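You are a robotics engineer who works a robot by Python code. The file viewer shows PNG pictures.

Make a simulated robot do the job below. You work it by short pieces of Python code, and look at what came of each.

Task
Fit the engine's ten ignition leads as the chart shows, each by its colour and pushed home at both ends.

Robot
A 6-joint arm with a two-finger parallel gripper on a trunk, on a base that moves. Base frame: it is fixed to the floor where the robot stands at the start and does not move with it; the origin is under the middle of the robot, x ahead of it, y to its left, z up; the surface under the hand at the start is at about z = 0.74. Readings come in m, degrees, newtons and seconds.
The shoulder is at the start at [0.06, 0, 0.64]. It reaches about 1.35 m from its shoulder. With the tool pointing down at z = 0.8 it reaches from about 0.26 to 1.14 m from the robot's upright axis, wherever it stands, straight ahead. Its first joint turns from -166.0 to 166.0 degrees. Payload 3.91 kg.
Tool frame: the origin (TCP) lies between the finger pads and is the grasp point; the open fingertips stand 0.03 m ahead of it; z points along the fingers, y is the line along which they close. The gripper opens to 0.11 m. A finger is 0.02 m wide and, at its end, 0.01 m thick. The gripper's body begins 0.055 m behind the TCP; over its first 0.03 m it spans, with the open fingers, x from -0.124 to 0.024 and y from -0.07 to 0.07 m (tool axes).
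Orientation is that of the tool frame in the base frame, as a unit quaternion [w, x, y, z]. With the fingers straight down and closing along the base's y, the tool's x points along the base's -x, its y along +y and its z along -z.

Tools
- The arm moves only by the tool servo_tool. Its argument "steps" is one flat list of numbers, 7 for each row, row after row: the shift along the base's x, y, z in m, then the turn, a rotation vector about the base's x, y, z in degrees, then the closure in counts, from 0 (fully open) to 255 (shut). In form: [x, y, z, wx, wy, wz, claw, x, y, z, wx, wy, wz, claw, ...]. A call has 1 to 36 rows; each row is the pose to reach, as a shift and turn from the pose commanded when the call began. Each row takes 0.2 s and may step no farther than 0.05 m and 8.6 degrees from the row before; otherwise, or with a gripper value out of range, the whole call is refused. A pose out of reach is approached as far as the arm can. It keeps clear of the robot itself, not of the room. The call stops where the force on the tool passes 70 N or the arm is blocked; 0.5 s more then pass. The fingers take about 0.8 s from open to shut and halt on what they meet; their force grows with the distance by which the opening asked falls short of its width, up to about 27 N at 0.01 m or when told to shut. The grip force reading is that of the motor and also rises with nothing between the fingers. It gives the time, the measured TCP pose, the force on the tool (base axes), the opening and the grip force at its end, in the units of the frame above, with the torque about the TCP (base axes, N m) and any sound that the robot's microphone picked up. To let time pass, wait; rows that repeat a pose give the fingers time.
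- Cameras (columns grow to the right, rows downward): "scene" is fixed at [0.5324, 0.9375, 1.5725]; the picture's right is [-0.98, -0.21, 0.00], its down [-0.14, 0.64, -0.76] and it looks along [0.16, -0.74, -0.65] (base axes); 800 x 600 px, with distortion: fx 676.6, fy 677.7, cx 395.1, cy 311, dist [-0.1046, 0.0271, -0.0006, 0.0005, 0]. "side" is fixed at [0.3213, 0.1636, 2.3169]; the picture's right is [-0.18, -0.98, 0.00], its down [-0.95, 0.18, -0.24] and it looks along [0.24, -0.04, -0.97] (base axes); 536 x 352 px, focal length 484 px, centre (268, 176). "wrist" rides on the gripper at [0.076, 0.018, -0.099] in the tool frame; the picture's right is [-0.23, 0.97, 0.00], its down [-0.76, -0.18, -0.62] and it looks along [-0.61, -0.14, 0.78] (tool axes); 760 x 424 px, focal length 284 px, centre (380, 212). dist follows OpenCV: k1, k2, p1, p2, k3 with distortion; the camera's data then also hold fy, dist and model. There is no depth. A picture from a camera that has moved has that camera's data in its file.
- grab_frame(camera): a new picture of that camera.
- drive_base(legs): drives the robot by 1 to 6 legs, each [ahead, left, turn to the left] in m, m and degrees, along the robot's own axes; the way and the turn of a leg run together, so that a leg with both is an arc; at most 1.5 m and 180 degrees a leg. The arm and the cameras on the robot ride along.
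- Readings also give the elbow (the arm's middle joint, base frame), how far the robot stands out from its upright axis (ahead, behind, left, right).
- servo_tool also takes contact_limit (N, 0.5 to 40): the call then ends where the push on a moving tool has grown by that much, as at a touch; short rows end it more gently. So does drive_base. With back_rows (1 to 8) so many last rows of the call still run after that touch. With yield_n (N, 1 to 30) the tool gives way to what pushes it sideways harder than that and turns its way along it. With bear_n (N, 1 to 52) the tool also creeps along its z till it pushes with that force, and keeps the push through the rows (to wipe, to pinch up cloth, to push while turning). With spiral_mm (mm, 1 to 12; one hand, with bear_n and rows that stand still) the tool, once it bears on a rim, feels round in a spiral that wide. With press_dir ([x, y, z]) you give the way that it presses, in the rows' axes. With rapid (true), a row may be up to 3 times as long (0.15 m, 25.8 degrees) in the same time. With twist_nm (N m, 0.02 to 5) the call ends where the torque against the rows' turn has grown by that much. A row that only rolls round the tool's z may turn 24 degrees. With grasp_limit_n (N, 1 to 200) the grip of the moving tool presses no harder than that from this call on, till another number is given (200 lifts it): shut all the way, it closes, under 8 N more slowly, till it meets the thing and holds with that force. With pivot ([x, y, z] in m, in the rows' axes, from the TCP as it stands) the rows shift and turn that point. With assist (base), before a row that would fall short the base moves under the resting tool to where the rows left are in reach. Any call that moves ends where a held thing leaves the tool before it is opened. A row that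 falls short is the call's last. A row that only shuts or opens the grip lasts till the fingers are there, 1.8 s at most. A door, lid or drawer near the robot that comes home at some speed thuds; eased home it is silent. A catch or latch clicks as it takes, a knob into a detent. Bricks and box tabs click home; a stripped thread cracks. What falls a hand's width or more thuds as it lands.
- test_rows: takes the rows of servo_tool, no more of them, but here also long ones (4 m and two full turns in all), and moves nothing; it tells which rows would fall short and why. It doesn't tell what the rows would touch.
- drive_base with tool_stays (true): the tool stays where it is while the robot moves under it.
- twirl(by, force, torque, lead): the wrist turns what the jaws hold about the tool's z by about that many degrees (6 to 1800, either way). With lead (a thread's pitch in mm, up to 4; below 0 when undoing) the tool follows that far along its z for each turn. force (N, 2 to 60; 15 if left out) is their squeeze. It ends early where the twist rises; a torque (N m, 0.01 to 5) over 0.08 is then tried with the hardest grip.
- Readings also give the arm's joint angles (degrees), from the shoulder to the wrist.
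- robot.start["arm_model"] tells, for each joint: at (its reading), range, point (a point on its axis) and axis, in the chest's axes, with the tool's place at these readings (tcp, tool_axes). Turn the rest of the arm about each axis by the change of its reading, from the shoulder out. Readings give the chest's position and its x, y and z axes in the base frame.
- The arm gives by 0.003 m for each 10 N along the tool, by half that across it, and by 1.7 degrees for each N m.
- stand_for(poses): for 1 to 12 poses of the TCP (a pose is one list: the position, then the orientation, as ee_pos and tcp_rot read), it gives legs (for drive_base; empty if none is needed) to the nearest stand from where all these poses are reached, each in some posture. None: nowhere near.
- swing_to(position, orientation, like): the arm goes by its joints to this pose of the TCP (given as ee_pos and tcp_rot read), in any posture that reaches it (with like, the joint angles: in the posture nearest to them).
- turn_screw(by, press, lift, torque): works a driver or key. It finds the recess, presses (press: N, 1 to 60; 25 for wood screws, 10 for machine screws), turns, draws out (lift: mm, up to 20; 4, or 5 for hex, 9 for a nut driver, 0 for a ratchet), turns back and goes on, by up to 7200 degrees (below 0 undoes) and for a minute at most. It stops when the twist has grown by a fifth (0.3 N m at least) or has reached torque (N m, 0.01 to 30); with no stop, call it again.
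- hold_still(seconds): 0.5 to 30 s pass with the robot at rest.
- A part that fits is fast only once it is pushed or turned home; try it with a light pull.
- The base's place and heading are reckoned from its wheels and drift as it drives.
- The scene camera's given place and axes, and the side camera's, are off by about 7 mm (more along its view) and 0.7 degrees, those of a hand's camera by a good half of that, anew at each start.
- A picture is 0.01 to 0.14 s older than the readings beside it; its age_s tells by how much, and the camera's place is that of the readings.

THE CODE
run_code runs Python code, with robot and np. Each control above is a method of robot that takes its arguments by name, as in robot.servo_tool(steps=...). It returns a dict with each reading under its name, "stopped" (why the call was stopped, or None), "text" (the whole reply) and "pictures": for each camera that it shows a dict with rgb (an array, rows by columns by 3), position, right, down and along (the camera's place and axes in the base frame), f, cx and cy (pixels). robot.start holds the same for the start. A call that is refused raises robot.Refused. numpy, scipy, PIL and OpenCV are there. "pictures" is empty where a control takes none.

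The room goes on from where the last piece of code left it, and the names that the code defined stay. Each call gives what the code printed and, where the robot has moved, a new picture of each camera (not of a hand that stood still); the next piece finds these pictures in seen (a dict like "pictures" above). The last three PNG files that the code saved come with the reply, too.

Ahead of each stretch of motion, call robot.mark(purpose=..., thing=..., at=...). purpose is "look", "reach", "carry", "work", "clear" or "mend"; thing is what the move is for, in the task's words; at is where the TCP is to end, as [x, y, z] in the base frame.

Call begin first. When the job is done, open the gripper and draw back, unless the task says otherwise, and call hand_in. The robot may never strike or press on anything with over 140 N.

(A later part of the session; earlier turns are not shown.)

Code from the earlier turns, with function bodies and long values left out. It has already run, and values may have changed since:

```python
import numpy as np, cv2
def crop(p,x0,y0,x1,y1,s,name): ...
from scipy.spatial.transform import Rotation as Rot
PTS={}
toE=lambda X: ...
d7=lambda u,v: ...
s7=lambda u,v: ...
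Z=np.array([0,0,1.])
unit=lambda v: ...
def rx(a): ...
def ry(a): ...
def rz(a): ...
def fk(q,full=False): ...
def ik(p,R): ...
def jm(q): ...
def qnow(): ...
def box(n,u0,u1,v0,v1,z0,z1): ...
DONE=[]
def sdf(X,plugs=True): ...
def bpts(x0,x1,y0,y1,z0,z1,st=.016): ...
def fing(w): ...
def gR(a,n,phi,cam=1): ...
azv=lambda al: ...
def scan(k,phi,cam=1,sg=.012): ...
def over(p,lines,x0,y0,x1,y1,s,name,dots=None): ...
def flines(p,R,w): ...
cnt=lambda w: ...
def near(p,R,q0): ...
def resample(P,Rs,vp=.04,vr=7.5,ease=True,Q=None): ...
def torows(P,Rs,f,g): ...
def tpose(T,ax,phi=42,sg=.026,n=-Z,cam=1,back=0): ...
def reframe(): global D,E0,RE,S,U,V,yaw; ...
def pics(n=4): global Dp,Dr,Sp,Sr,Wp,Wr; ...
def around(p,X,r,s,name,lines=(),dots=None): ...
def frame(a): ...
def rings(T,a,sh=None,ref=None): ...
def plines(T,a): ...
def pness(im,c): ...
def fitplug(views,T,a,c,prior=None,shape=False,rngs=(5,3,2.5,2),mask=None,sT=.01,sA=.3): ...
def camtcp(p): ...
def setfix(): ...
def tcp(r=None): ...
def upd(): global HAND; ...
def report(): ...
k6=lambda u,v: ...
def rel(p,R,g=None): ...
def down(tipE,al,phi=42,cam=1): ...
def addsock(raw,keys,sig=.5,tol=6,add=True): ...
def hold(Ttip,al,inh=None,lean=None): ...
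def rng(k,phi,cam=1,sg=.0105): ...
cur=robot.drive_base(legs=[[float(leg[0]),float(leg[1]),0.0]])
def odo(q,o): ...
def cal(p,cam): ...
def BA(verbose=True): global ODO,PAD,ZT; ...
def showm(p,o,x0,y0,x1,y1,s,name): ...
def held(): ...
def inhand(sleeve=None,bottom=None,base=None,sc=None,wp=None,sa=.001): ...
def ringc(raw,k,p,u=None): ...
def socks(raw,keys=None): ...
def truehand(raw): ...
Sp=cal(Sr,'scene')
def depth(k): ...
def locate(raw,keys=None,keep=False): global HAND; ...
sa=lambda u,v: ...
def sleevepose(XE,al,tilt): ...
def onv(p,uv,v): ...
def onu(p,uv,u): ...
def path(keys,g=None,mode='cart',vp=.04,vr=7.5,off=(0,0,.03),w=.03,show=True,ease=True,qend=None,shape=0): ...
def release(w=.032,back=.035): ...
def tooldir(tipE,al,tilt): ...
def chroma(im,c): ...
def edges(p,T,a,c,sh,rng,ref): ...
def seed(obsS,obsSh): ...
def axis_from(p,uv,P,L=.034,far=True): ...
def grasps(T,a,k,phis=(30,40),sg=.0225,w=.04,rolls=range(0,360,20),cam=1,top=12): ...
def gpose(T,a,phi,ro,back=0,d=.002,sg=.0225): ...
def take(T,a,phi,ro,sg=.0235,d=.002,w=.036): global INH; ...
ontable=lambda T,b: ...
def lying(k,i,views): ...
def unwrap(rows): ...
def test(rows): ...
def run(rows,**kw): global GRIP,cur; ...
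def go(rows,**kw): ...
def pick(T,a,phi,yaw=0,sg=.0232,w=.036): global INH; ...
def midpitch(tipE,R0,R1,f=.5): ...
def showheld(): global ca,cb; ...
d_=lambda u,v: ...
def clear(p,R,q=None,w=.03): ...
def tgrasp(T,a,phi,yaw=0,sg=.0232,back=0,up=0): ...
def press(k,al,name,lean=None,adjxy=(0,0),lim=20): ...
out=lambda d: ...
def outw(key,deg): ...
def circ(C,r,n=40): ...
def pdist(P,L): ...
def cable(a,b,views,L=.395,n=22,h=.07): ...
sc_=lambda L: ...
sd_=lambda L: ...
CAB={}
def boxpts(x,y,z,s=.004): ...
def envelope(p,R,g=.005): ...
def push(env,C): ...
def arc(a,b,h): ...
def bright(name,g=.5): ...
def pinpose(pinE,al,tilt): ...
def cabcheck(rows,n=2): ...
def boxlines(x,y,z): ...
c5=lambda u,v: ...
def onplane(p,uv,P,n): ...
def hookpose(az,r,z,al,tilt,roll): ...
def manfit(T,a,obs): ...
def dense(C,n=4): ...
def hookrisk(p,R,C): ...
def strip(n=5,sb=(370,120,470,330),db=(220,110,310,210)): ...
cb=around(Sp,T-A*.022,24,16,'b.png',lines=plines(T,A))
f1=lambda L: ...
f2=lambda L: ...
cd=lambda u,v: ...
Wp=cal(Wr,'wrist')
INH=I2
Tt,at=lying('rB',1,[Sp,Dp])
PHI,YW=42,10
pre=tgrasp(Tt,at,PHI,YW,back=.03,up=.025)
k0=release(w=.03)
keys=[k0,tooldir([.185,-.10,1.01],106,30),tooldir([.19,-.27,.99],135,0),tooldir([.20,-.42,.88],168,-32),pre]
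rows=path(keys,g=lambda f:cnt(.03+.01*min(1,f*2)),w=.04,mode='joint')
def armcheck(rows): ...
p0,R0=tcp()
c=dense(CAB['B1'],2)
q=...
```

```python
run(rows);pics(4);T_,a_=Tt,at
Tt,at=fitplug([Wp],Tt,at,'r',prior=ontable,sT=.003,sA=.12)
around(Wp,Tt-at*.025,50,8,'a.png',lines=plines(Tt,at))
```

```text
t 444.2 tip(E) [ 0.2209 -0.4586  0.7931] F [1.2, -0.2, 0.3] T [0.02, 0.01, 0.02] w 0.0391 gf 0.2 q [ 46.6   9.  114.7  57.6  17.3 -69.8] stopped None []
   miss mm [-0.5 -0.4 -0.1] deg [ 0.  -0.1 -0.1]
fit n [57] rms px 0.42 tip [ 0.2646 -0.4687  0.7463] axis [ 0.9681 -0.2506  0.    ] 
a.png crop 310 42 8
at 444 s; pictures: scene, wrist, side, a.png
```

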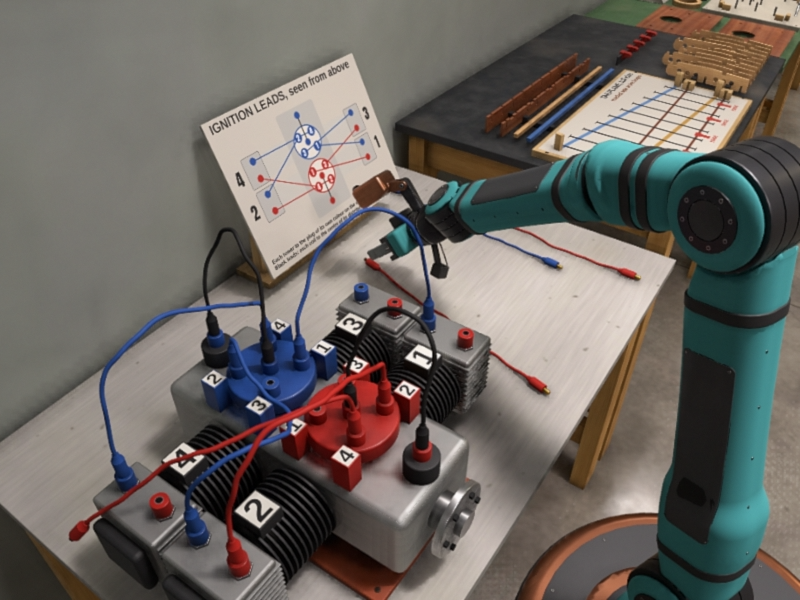

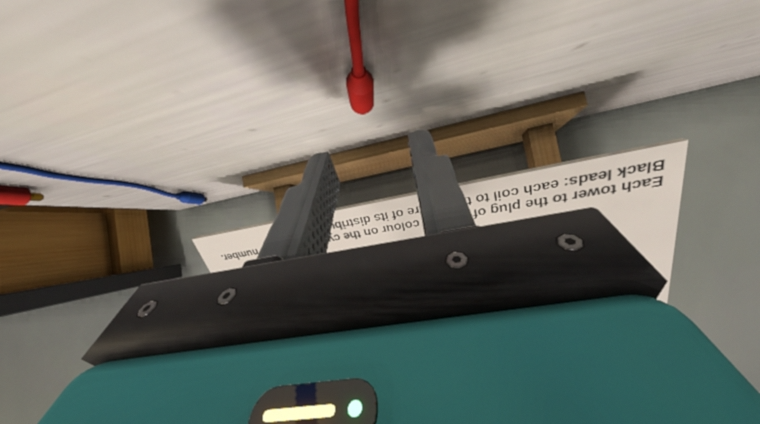

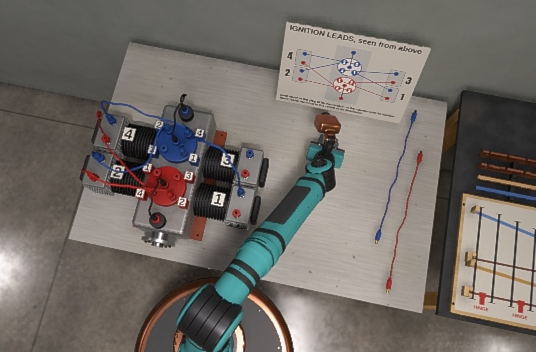

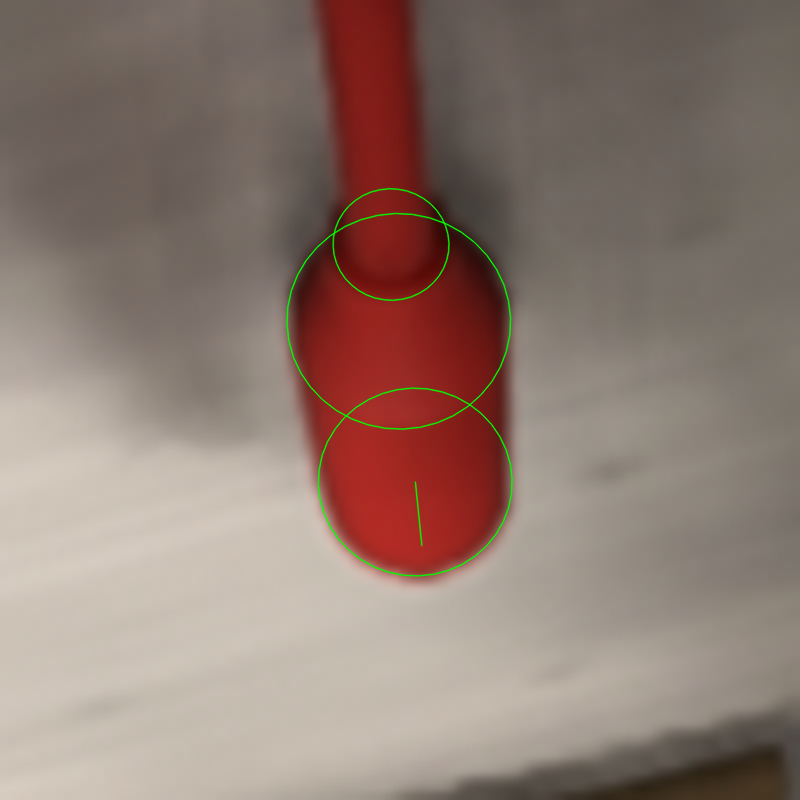

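```python
ca=pick(Tt,at,PHI,YW,w=.036);bright('a.png',.7)
```

```text
rows 4 joint margin 33 min|J6| 15 end [ 46.  14. 114.  68.  15. -80.] hand 0.015 cam/table @4 fingers 0.001 table @4
t 445.9 tip(E) [ 0.2422 -0.4627  0.7495] F [-0.6, 0.2, 0.1] T [-0.02, -0.02, -0.03] w 0.0148 gf 26.6 q [ 46.1  13.1 114.6  69.1  15.2 -81.4] stopped None []
   miss mm [-0.3 -0.3  1.3] deg [-0.1 -0.1  0.1]
a.png crop 341 128 14
at 446 s; pictures: scene, wrist, side, a.png
```

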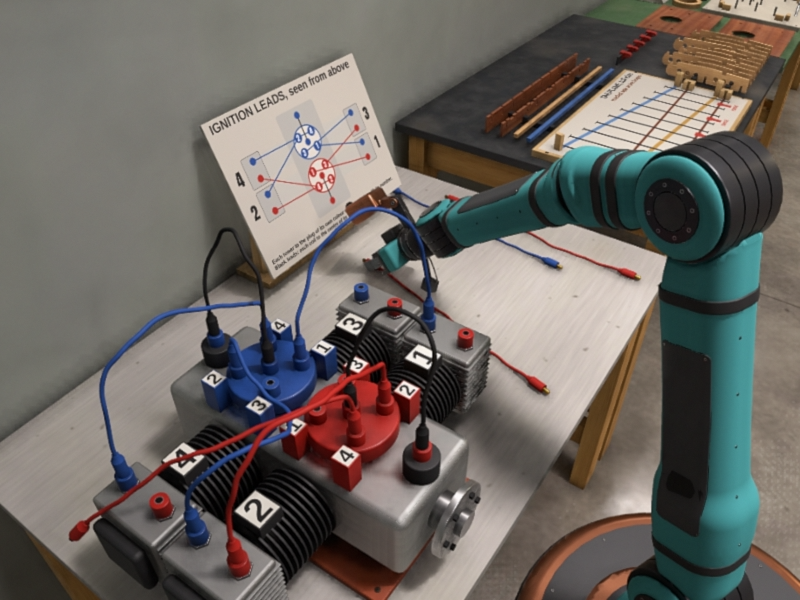

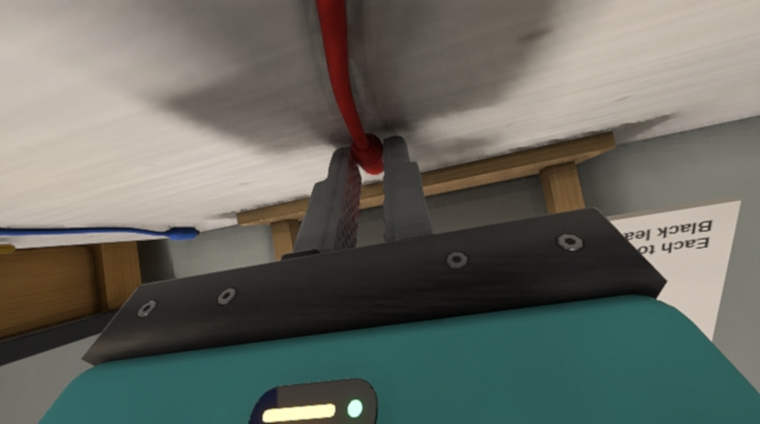

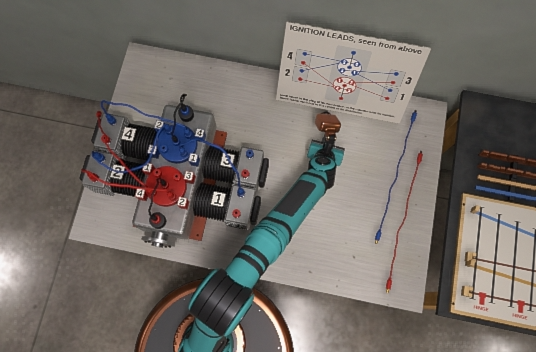

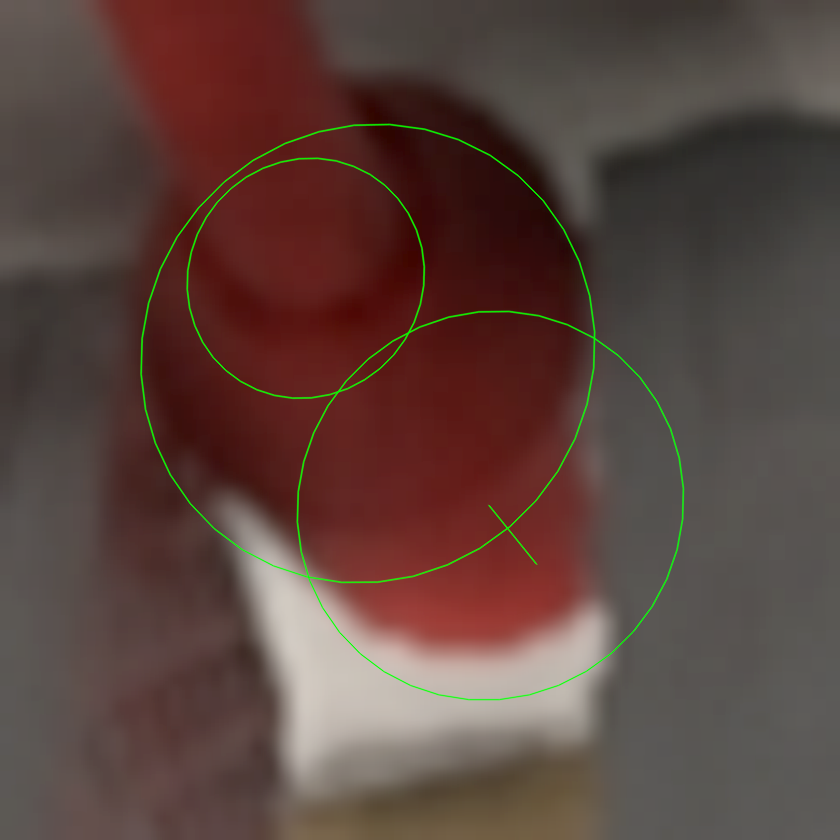

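```python
INH0=INH;INH=inhand(ca(304,228),ca(470,655)[1])
p0,R0=tcp();tipE=toE(p0+R0[:,2]*.03);AL=-111
keys=[tooldir(tipE+[-.025,0,.06],178,-44),tooldir([.10,-.45,.96],178,-28),tooldir([-.04,-.42,1.14],186,-8),tooldir([-.075,-.36,1.19],225,2),tooldir([-.07,-.27,1.18],256,10),tooldir([-.064,-.195,1.135],266,15)]
rows=path(keys,shape=6);cabcheck(rows,4);armcheck(rows)
robot.mark(purpose='carry',thing='red lead to red tower 3',at=[float(x) for x in hold(PTS['R3']+Z*.016,AL)[0]])
go(rows);pics(2);showheld();bright('a.png',.7)
```

```text
inhand d [1.7 0.1] tilt 0.3 scene off [0. 0. 0.] res [-0.4  0.   0. ] [-0.014  -0.      0.0487] [-0.6647 -0.      0.7471]
rows 30 joint margin 9 min|J6| 16 end [ 15. -11.  92. -15. 102. -82.] hand 0.020 cam/table @1 fingers 0.005 table @1
1 [ 0.264 -0.464  0.751] 
5 [ 0.231 -0.463  0.812] 
9 [ 0.141 -0.453  0.929] 
13 [ 0.039 -0.437  1.048] 
17 [-0.033 -0.4    1.138] 
21 [-0.062 -0.346  1.167] 
25 [-0.067 -0.259  1.15 ] 
29 [-0.064 -0.191  1.117] 
30 [-0.063 -0.186  1.113] 
forearm to cable (np.float64(0.113), 'B1', 1)
every row is in reach
t 453.0 tip(E) [-0.061  -0.1942  1.1327] F [0.6, 0.2, 0.0] T [0.02, -0.03, -0.01] w 0.0142 gf 27.4 q [ 15.5 -11.1  91.9 -14.8 101.6 -82. ] stopped None []
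   miss mm [ 3.2 -0.5 -2.2] deg [0.2 0.1 0.2]
a.png crop 341 125 12
b.png crop 404 168 12
at 454 s; pictures: scene, wrist, side, b.png, a.png
```

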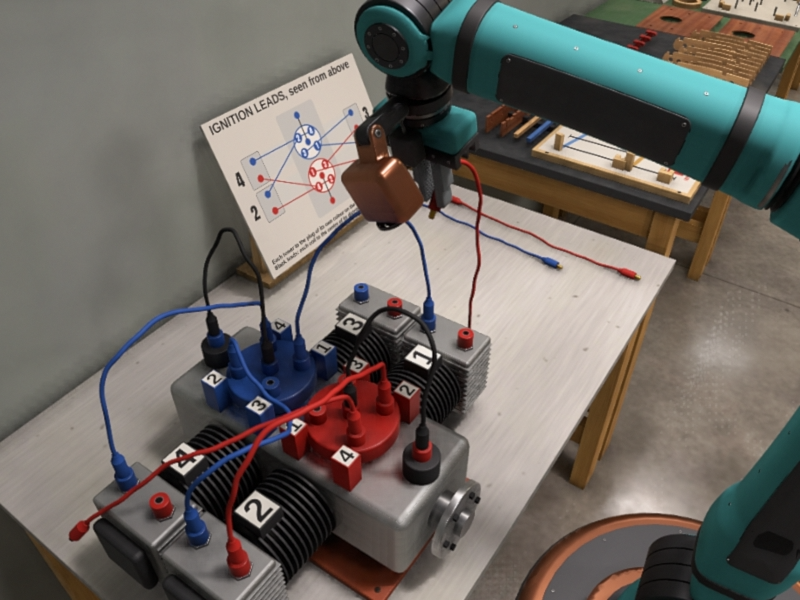

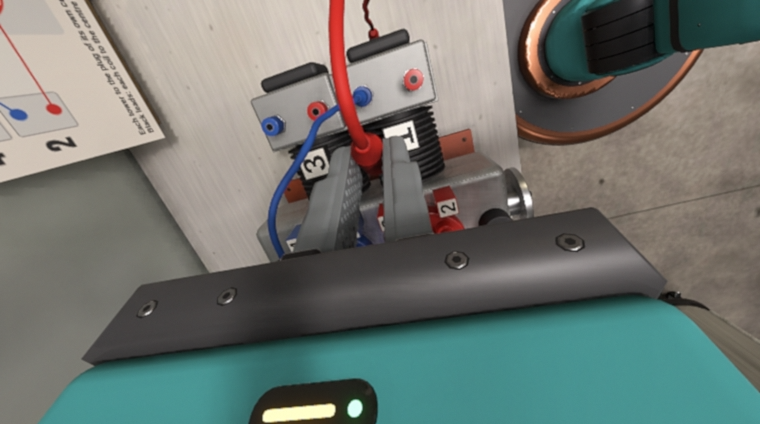

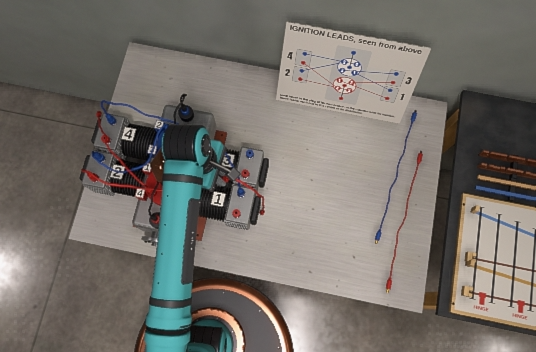

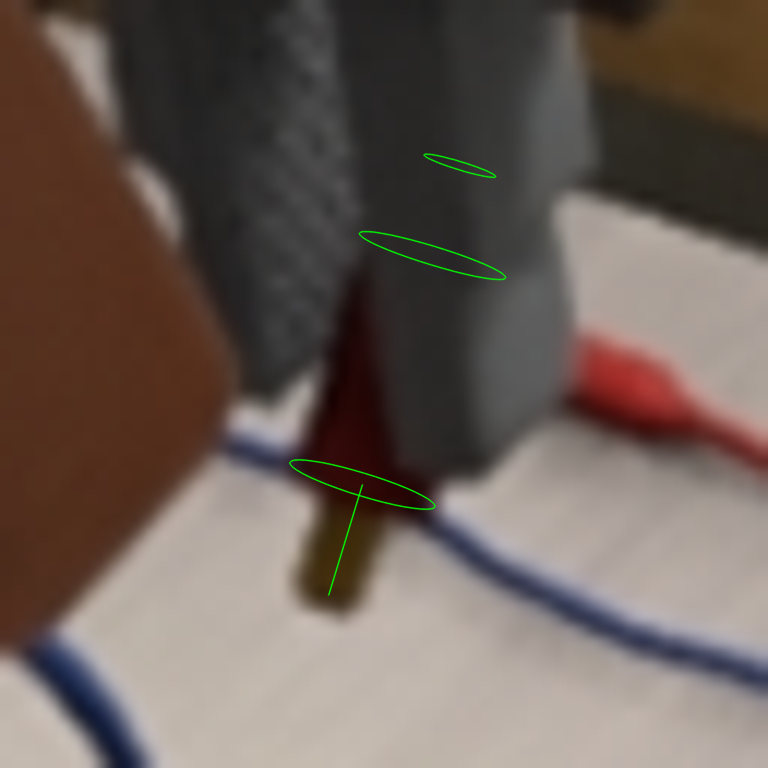

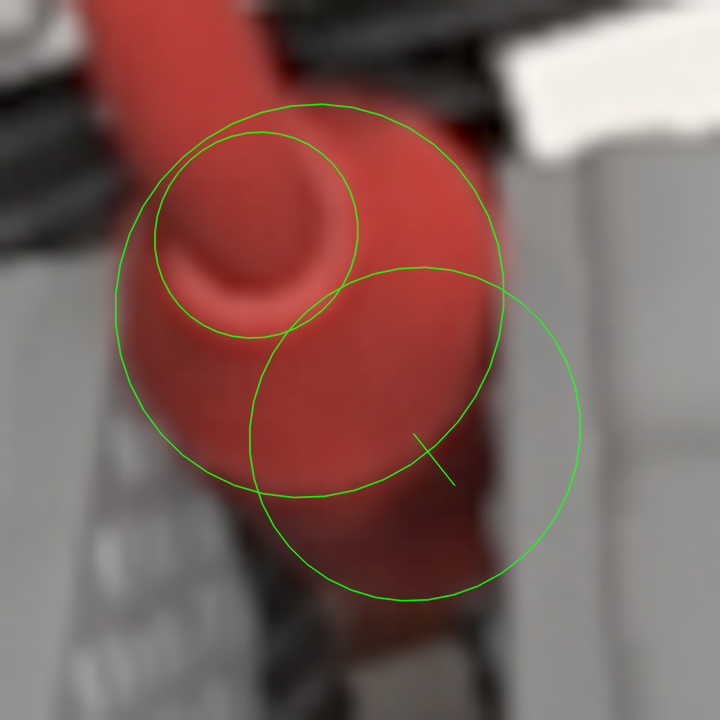

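```python
INH=inhand(ca(257,236),ca(420,602)[1],base=INH,sc=[(Sp,.012,cb(360,497)),(Sp,.0,cb(326,610))],sa=.0012)
pics(3);crop(Dp,225,170,295,230,12,'a.png');crop(Wp,300,0,460,130,6,'b.png')
for AL in (-108,-112,-116):
    keys=[pinpose([-.058,-.125,1.095],264,15),pinpose([-.042,-.07,1.06],254,17),pinpose([-.036,-.036,1.01],360+AL,27),hold(PTS['R3']+Z*.014,AL),hold(PTS['R3']-Z*.012,AL)]
    rows=path(keys,vp=.022,vr=5,shape=2,w=.015);cabcheck(rows)
    p,R=keys[-1];print({k:round(hookrisk(p,R,C),3) for k,C in CAB.items()})
```

```text
inhand d [-0.   0.7] tilt -0.2 scene off [-0.1  0.4 -0.6] res [ 0.   0.  -0.   0.   0.1 -0.  -0.4] [-0.0145 -0.      0.0491] [-0.6672 -0.      0.7449]
rows 15 joint margin 7 min|J6| 102 end [ -8.   3. 102. -28. 107. -42.] hand 0.020 copper/post @15 fingers 0.005 R3 @15
1 [-0.061 -0.175  1.109] 
3 [-0.059 -0.135  1.098] 
5 [-0.051 -0.099  1.082] 
7 [-0.042 -0.068  1.058] 
9 [-0.037 -0.045  1.029] 
11 [-0.037 -0.033  0.995] 
13 [-0.038 -0.029  0.962] R4:6
15 [-0.038 -0.03   0.932] R4:11
15 [-0.038 -0.03   0.932] R4:11
{'R2': np.float64(0.078), 'B2': np.float64(0.012), 'B4': np.float64(0.031), 'R4': np.float64(0.0), 'RC': np.float64(0.099), 'B1': np.float64(0.099), 'BC': np.float64(0.074)}
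rows 15 joint margin 5 min|J6| 102 end [ -7.   4. 101. -26. 108. -39.] hand 0.018 copper/post @15 fingers 0.005 R3 @15
1 [-0.061 -0.175  1.109] 
3 [-0.059 -0.135  1.098] 
5 [-0.051 -0.099  1.082] 
7 [-0.042 -0.068  1.058] 
9 [-0.037 -0.045  1.029] 
11 [-0.037 -0.033  0.995] 
13 [-0.038 -0.029  0.962] 
15 [-0.038 -0.03   0.932] R4:5
15 [-0.038 -0.03   0.932] R4:5
{'R2': np.float64(0.086), 'B2': np.float64(0.013), 'B4': np.float64(0.019), 'R4': np.float64(0.001), 'RC': np.float64(0.102), 'B1': np.float64(0.093), 'BC': np.float64(0.066)}
rows 15 joint margin 4 min|J6| 102 end [ -6.   4. 101. -24. 110. -36.] hand 0.016 copper/post @15 fingers 0.005 R3 @15
1 [-0.061 -0.175  1.109] 
3 [-0.059 -0.135  1.098] 
5 [-0.051 -0.099  1.082] 
7 [-0.042 -0.068  1.058] 
9 [-0.037 -0.045  1.028] 
11 [-0.037 -0.033  0.995] 
13 [-0.038 -0.029  0.962] B4:3
15 [-0.038 -0.03   0.932] B4:3
15 [-0.038 -0.03   0.932] B4:3
{'R2': np.float64(0.095), 'B2': np.float64(0.009), 'B4': np.float64(0.008), 'R4': np.float64(0.011), 'RC': np.float64(0.105), 'B1': np.float64(0.088), 'BC': np.float64(0.059)}
at 456 s; pictures: a.png, b.png
```

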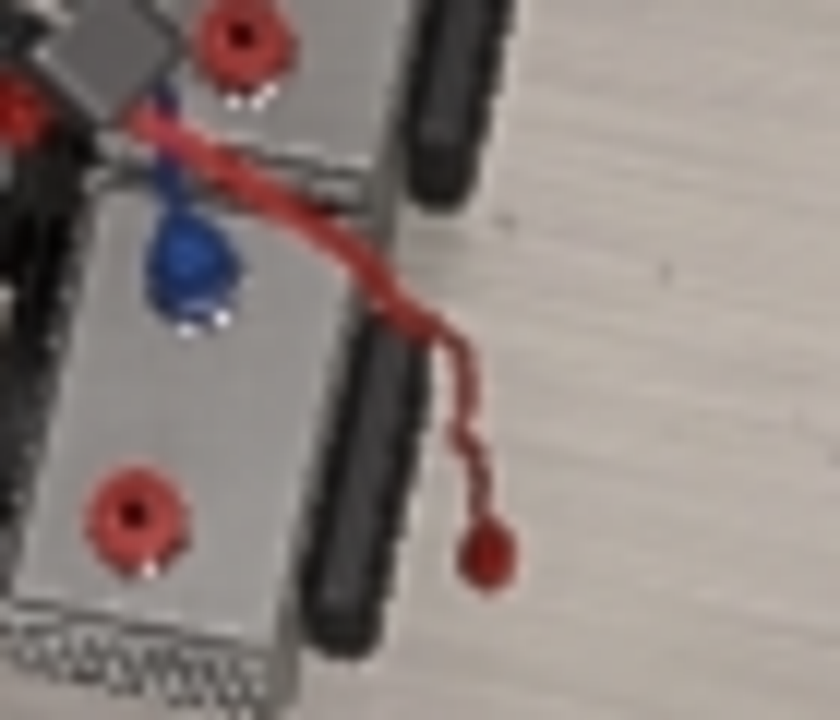

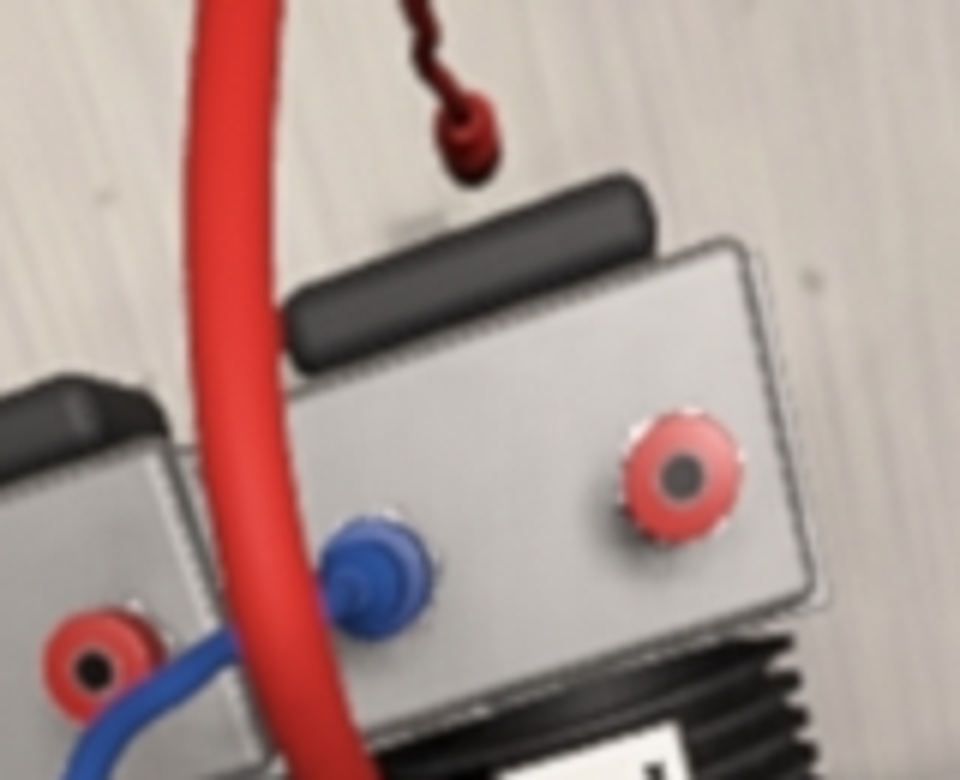

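```python
AL=-109
keys=[pinpose([-.058,-.125,1.095],264,15),pinpose([-.042,-.07,1.06],254,17),pinpose([-.036,-.036,1.01],360+AL,27),hold(PTS['R3']+Z*.014,AL)]
rows=path(keys,vp=.022,vr=5,shape=2,w=.015)
go(rows);pics(3);o=locate(Wr);Wp=cal(Wr,'wrist');depth('R3');showheld();bright('a.png',.7);crop(Sp,50,280,400,580,3,'b.png');crop(Dp,150,130,310,250,7,'c.png')
```

```text
rows 14 joint margin 5 min|J6| 102 end [ -8.   3. 100. -28. 110. -43.] hand 0.038 copper/post @14 fingers 0.011 plugRC @14
every row is in reach
t 459.3 tip(E) [-0.0408 -0.027   0.9827] F [0.2, 0.7, 0.6] T [0.02, -0.02, 0.0] w 0.0142 gf 26.9 q [ -7.9   2.1  99.9 -27.6 109.5 -42.7] stopped None []
   miss mm [-2.8  2.1  0.7] deg [-0.2 -0.2  0.1]
{'b3': [1.4, -0.8], 'r3': [0.9, -0.9]}
pose fix mm [0.8 0.1 0.2] res px 0.20
depth -14.9 mm, off [-1.7  1.9]
a.png crop 341 125 12
b.png crop 314 327 12
at 459 s; pictures: scene, wrist, side, a.png, b.png, c.png
```

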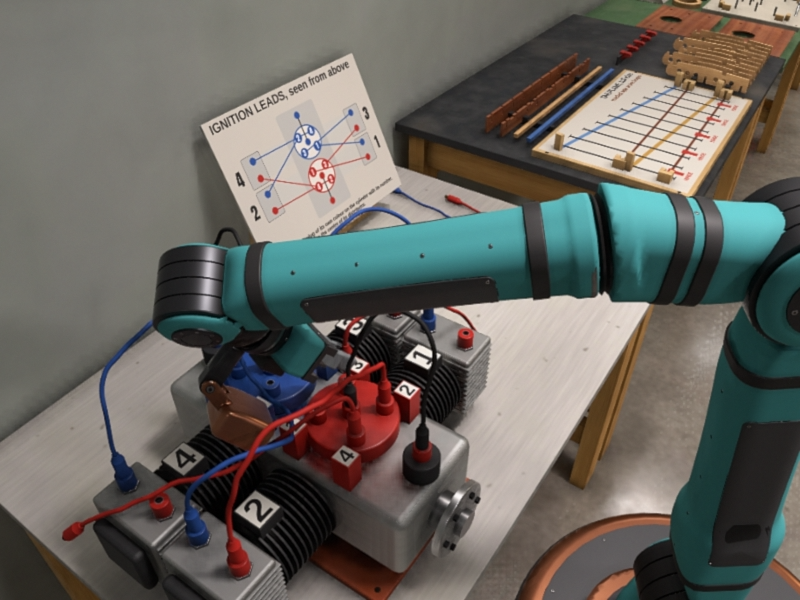

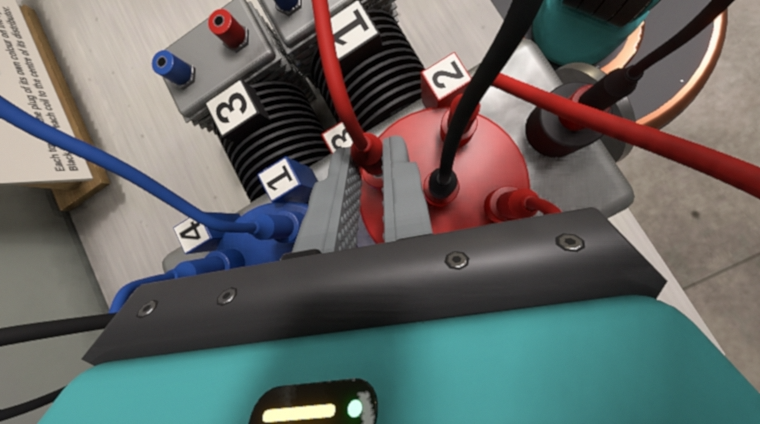

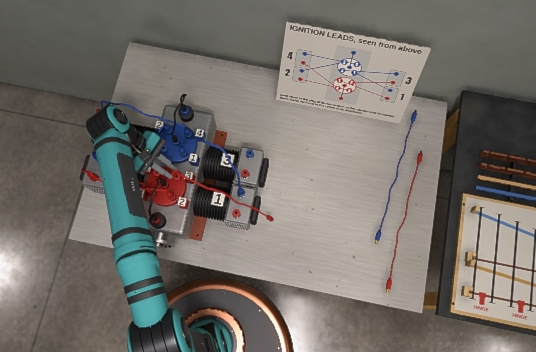

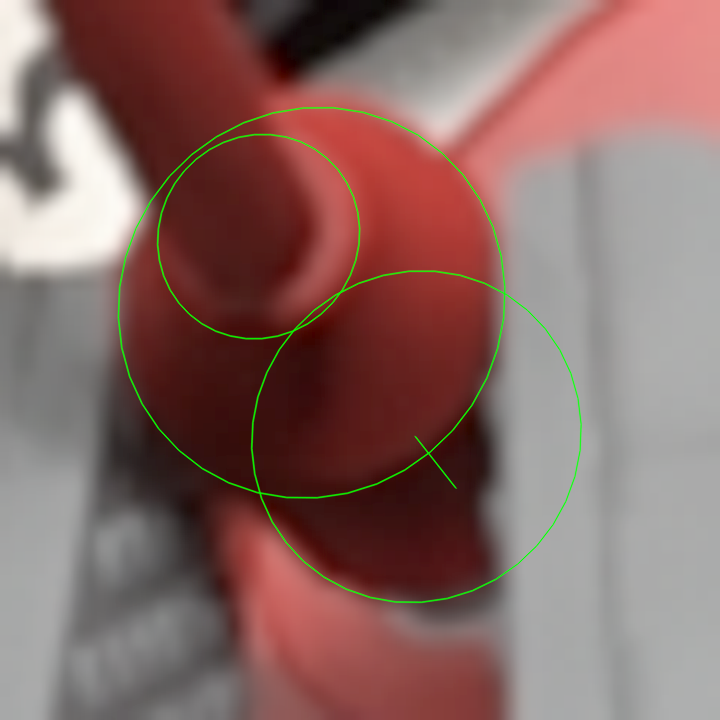

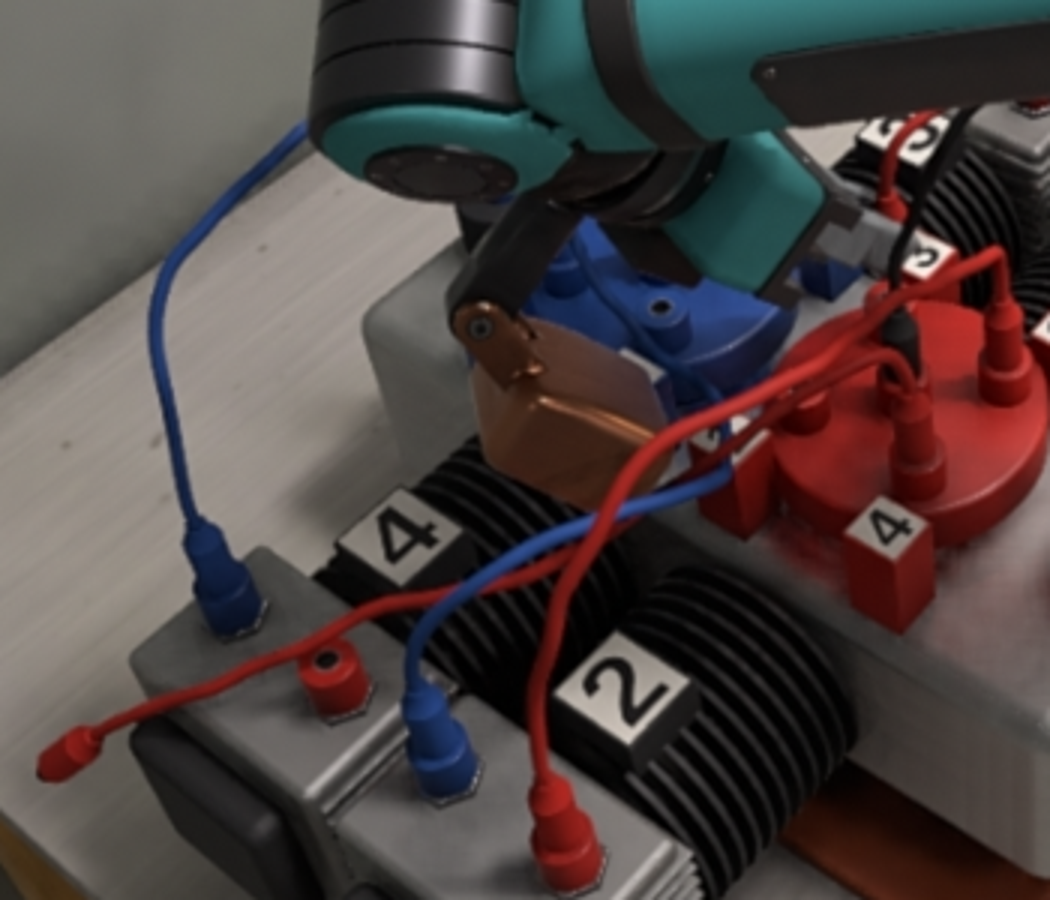

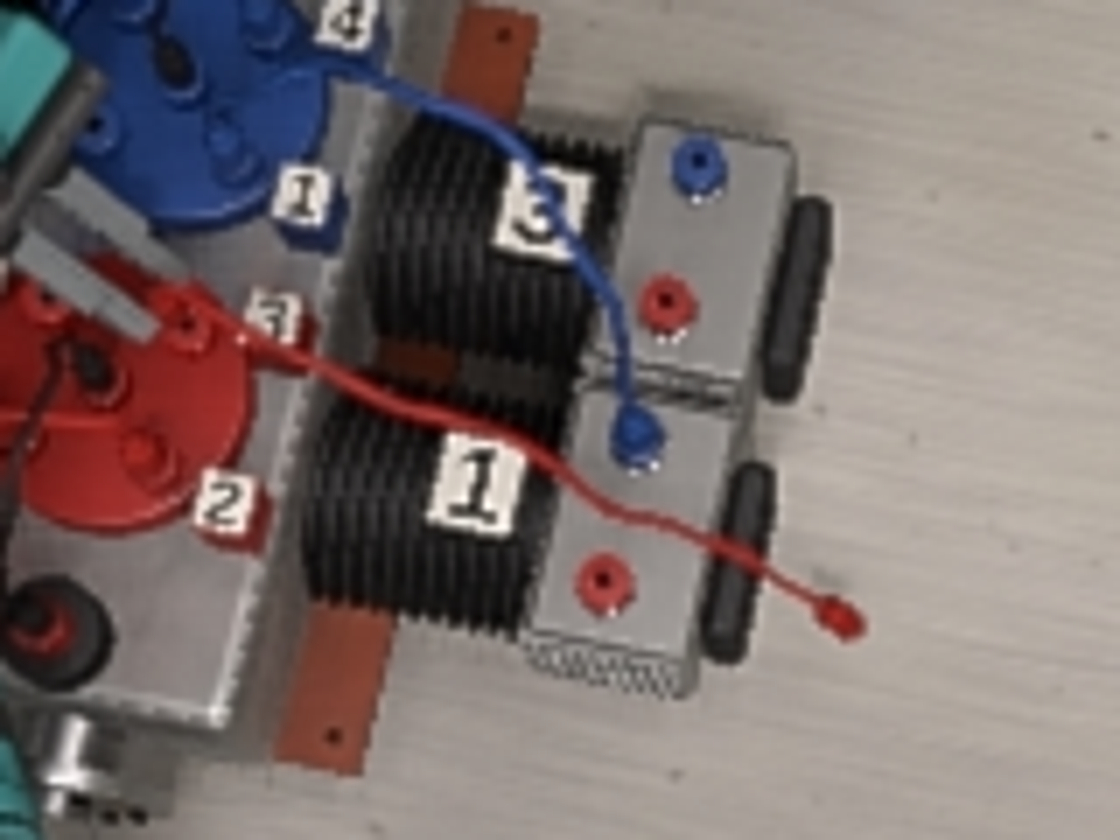

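```python
def checkpose(box,s=6,name='a.png',keys=None):
    L=[]
    for k in keys or PTS:
        L+=[circ(PTS[k],.0112)]
        if k in DONE: L+=plines(PTS[k]-Z*.012,-Z)[:3]
    L=[l for l in L if ((l-Wp['position'])@Wp['along']).min()>.03]
    over(Wp,L,*box,s,name)
checkpose((340,70,580,240),6);checkpose((220,170,320,260),10,'b.png')
```

```text
at 459 s; pictures: a.png, b.png
```

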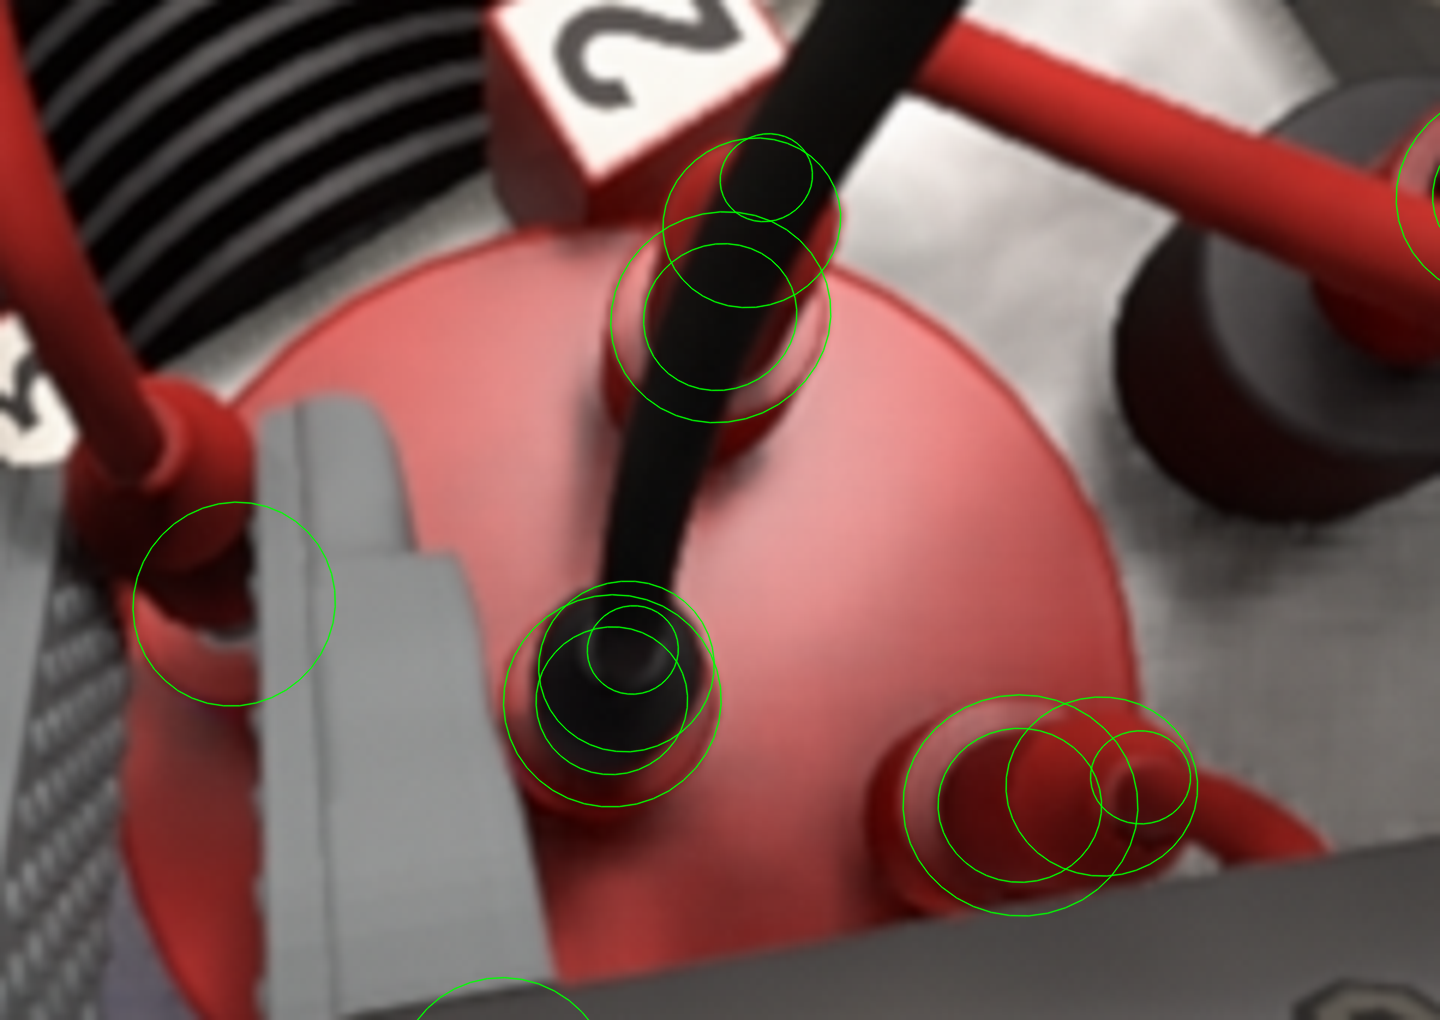

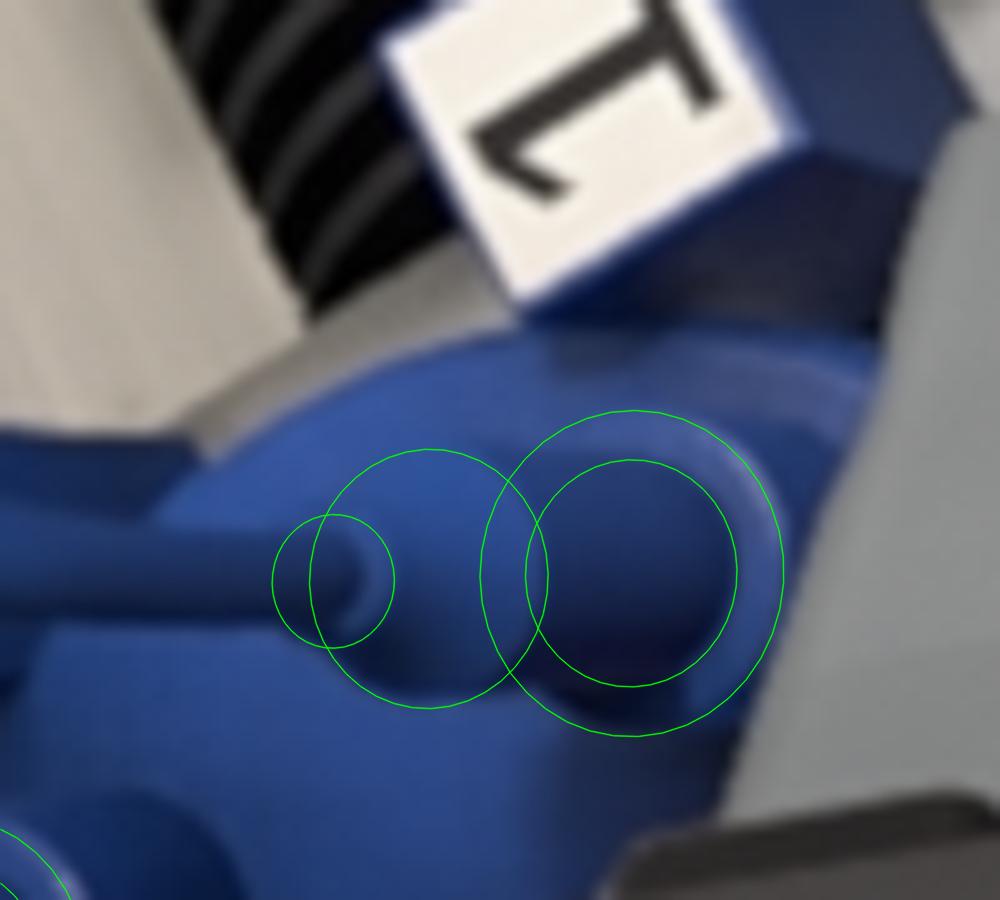

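```python
def press(k,al,name,lean=None,adjxy=(0,0),lim=20):
    pin,Rin=hold(PTS[k]+[adjxy[0],adjxy[1],0],al);h0=(held()[0]-PTS[k])[2]
    robot.mark(purpose='work',thing='press the %s home'%name,at=[float(x) for x in pin-Z*.012])
    hs=[h for h in np.arange(.04,.004,-.005) if h<h0-.003]+[.002,-.001,-.004,-.007,-.010,-.013,-.0155,-.018]
    r=run([rel(pin+Z*h,Rin) for h in hs],contact_limit=lim);ok='snap' in r['text'];depth(k)
    if ok:
        f=r['ft_force'][2];up=max(f,0)/2700+.0018
        r=run([[0,0,up*.6,0,0,0,255],[0,0,up,0,0,0,255],[0,0,up,0,0,0,255]]);depth(k)
        if -2.5<r['ft_force'][2] and 'pop' not in r['text']:
            r=run([[0,0,.0013,0,0,0,255]]*2);depth(k)
        ok=r['ft_force'][2]<-2 and 'pop' not in r['text']
    print('HOME' if ok else 'NOT HOME')
    if ok: DONE.append(k)
    return ok
ok=press('R3',AL,'red lead into red tower 3');pics(4);D1=Dp
crop(Sp,50,280,400,580,4,'a.png');crop(Dp,235,190,295,240,18,'b.png');crop(Dp,70,80,220,220,7,'c.png')
```

```text
t 461.6 tip(E) [-0.0375 -0.0293  0.9558] F [-0.1, -1.7, 17.2] T [-0.2, 0.28, -0.02] w 0.0142 gf 27.5 q [ -7.7   2.9 102.1 -27.4 107.4 -41.4] stopped None ['heard: snap']
   miss mm [-0.4 -1.3  5.6] deg [-0.4  0.4 -0.1]
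depth 12.2 mm, off [-0.7 -1.6]
t 462.3 tip(E) [-0.0385 -0.0278  0.9566] F [0.2, 0.4, -7.6] T [0.19, -0.12, -0.05] w 0.0142 gf 27.0 q [ -7.5   2.6 102.1 -26.9 107.  -41.7] stopped None []
   miss mm [-0.6  1.4 -7. ] deg [ 0.9 -0.5  0.1]
depth 11.4 mm, off [-0.9  0.5]
HOME
at 462 s; pictures: scene, wrist, side, a.png, b.png, c.png
```

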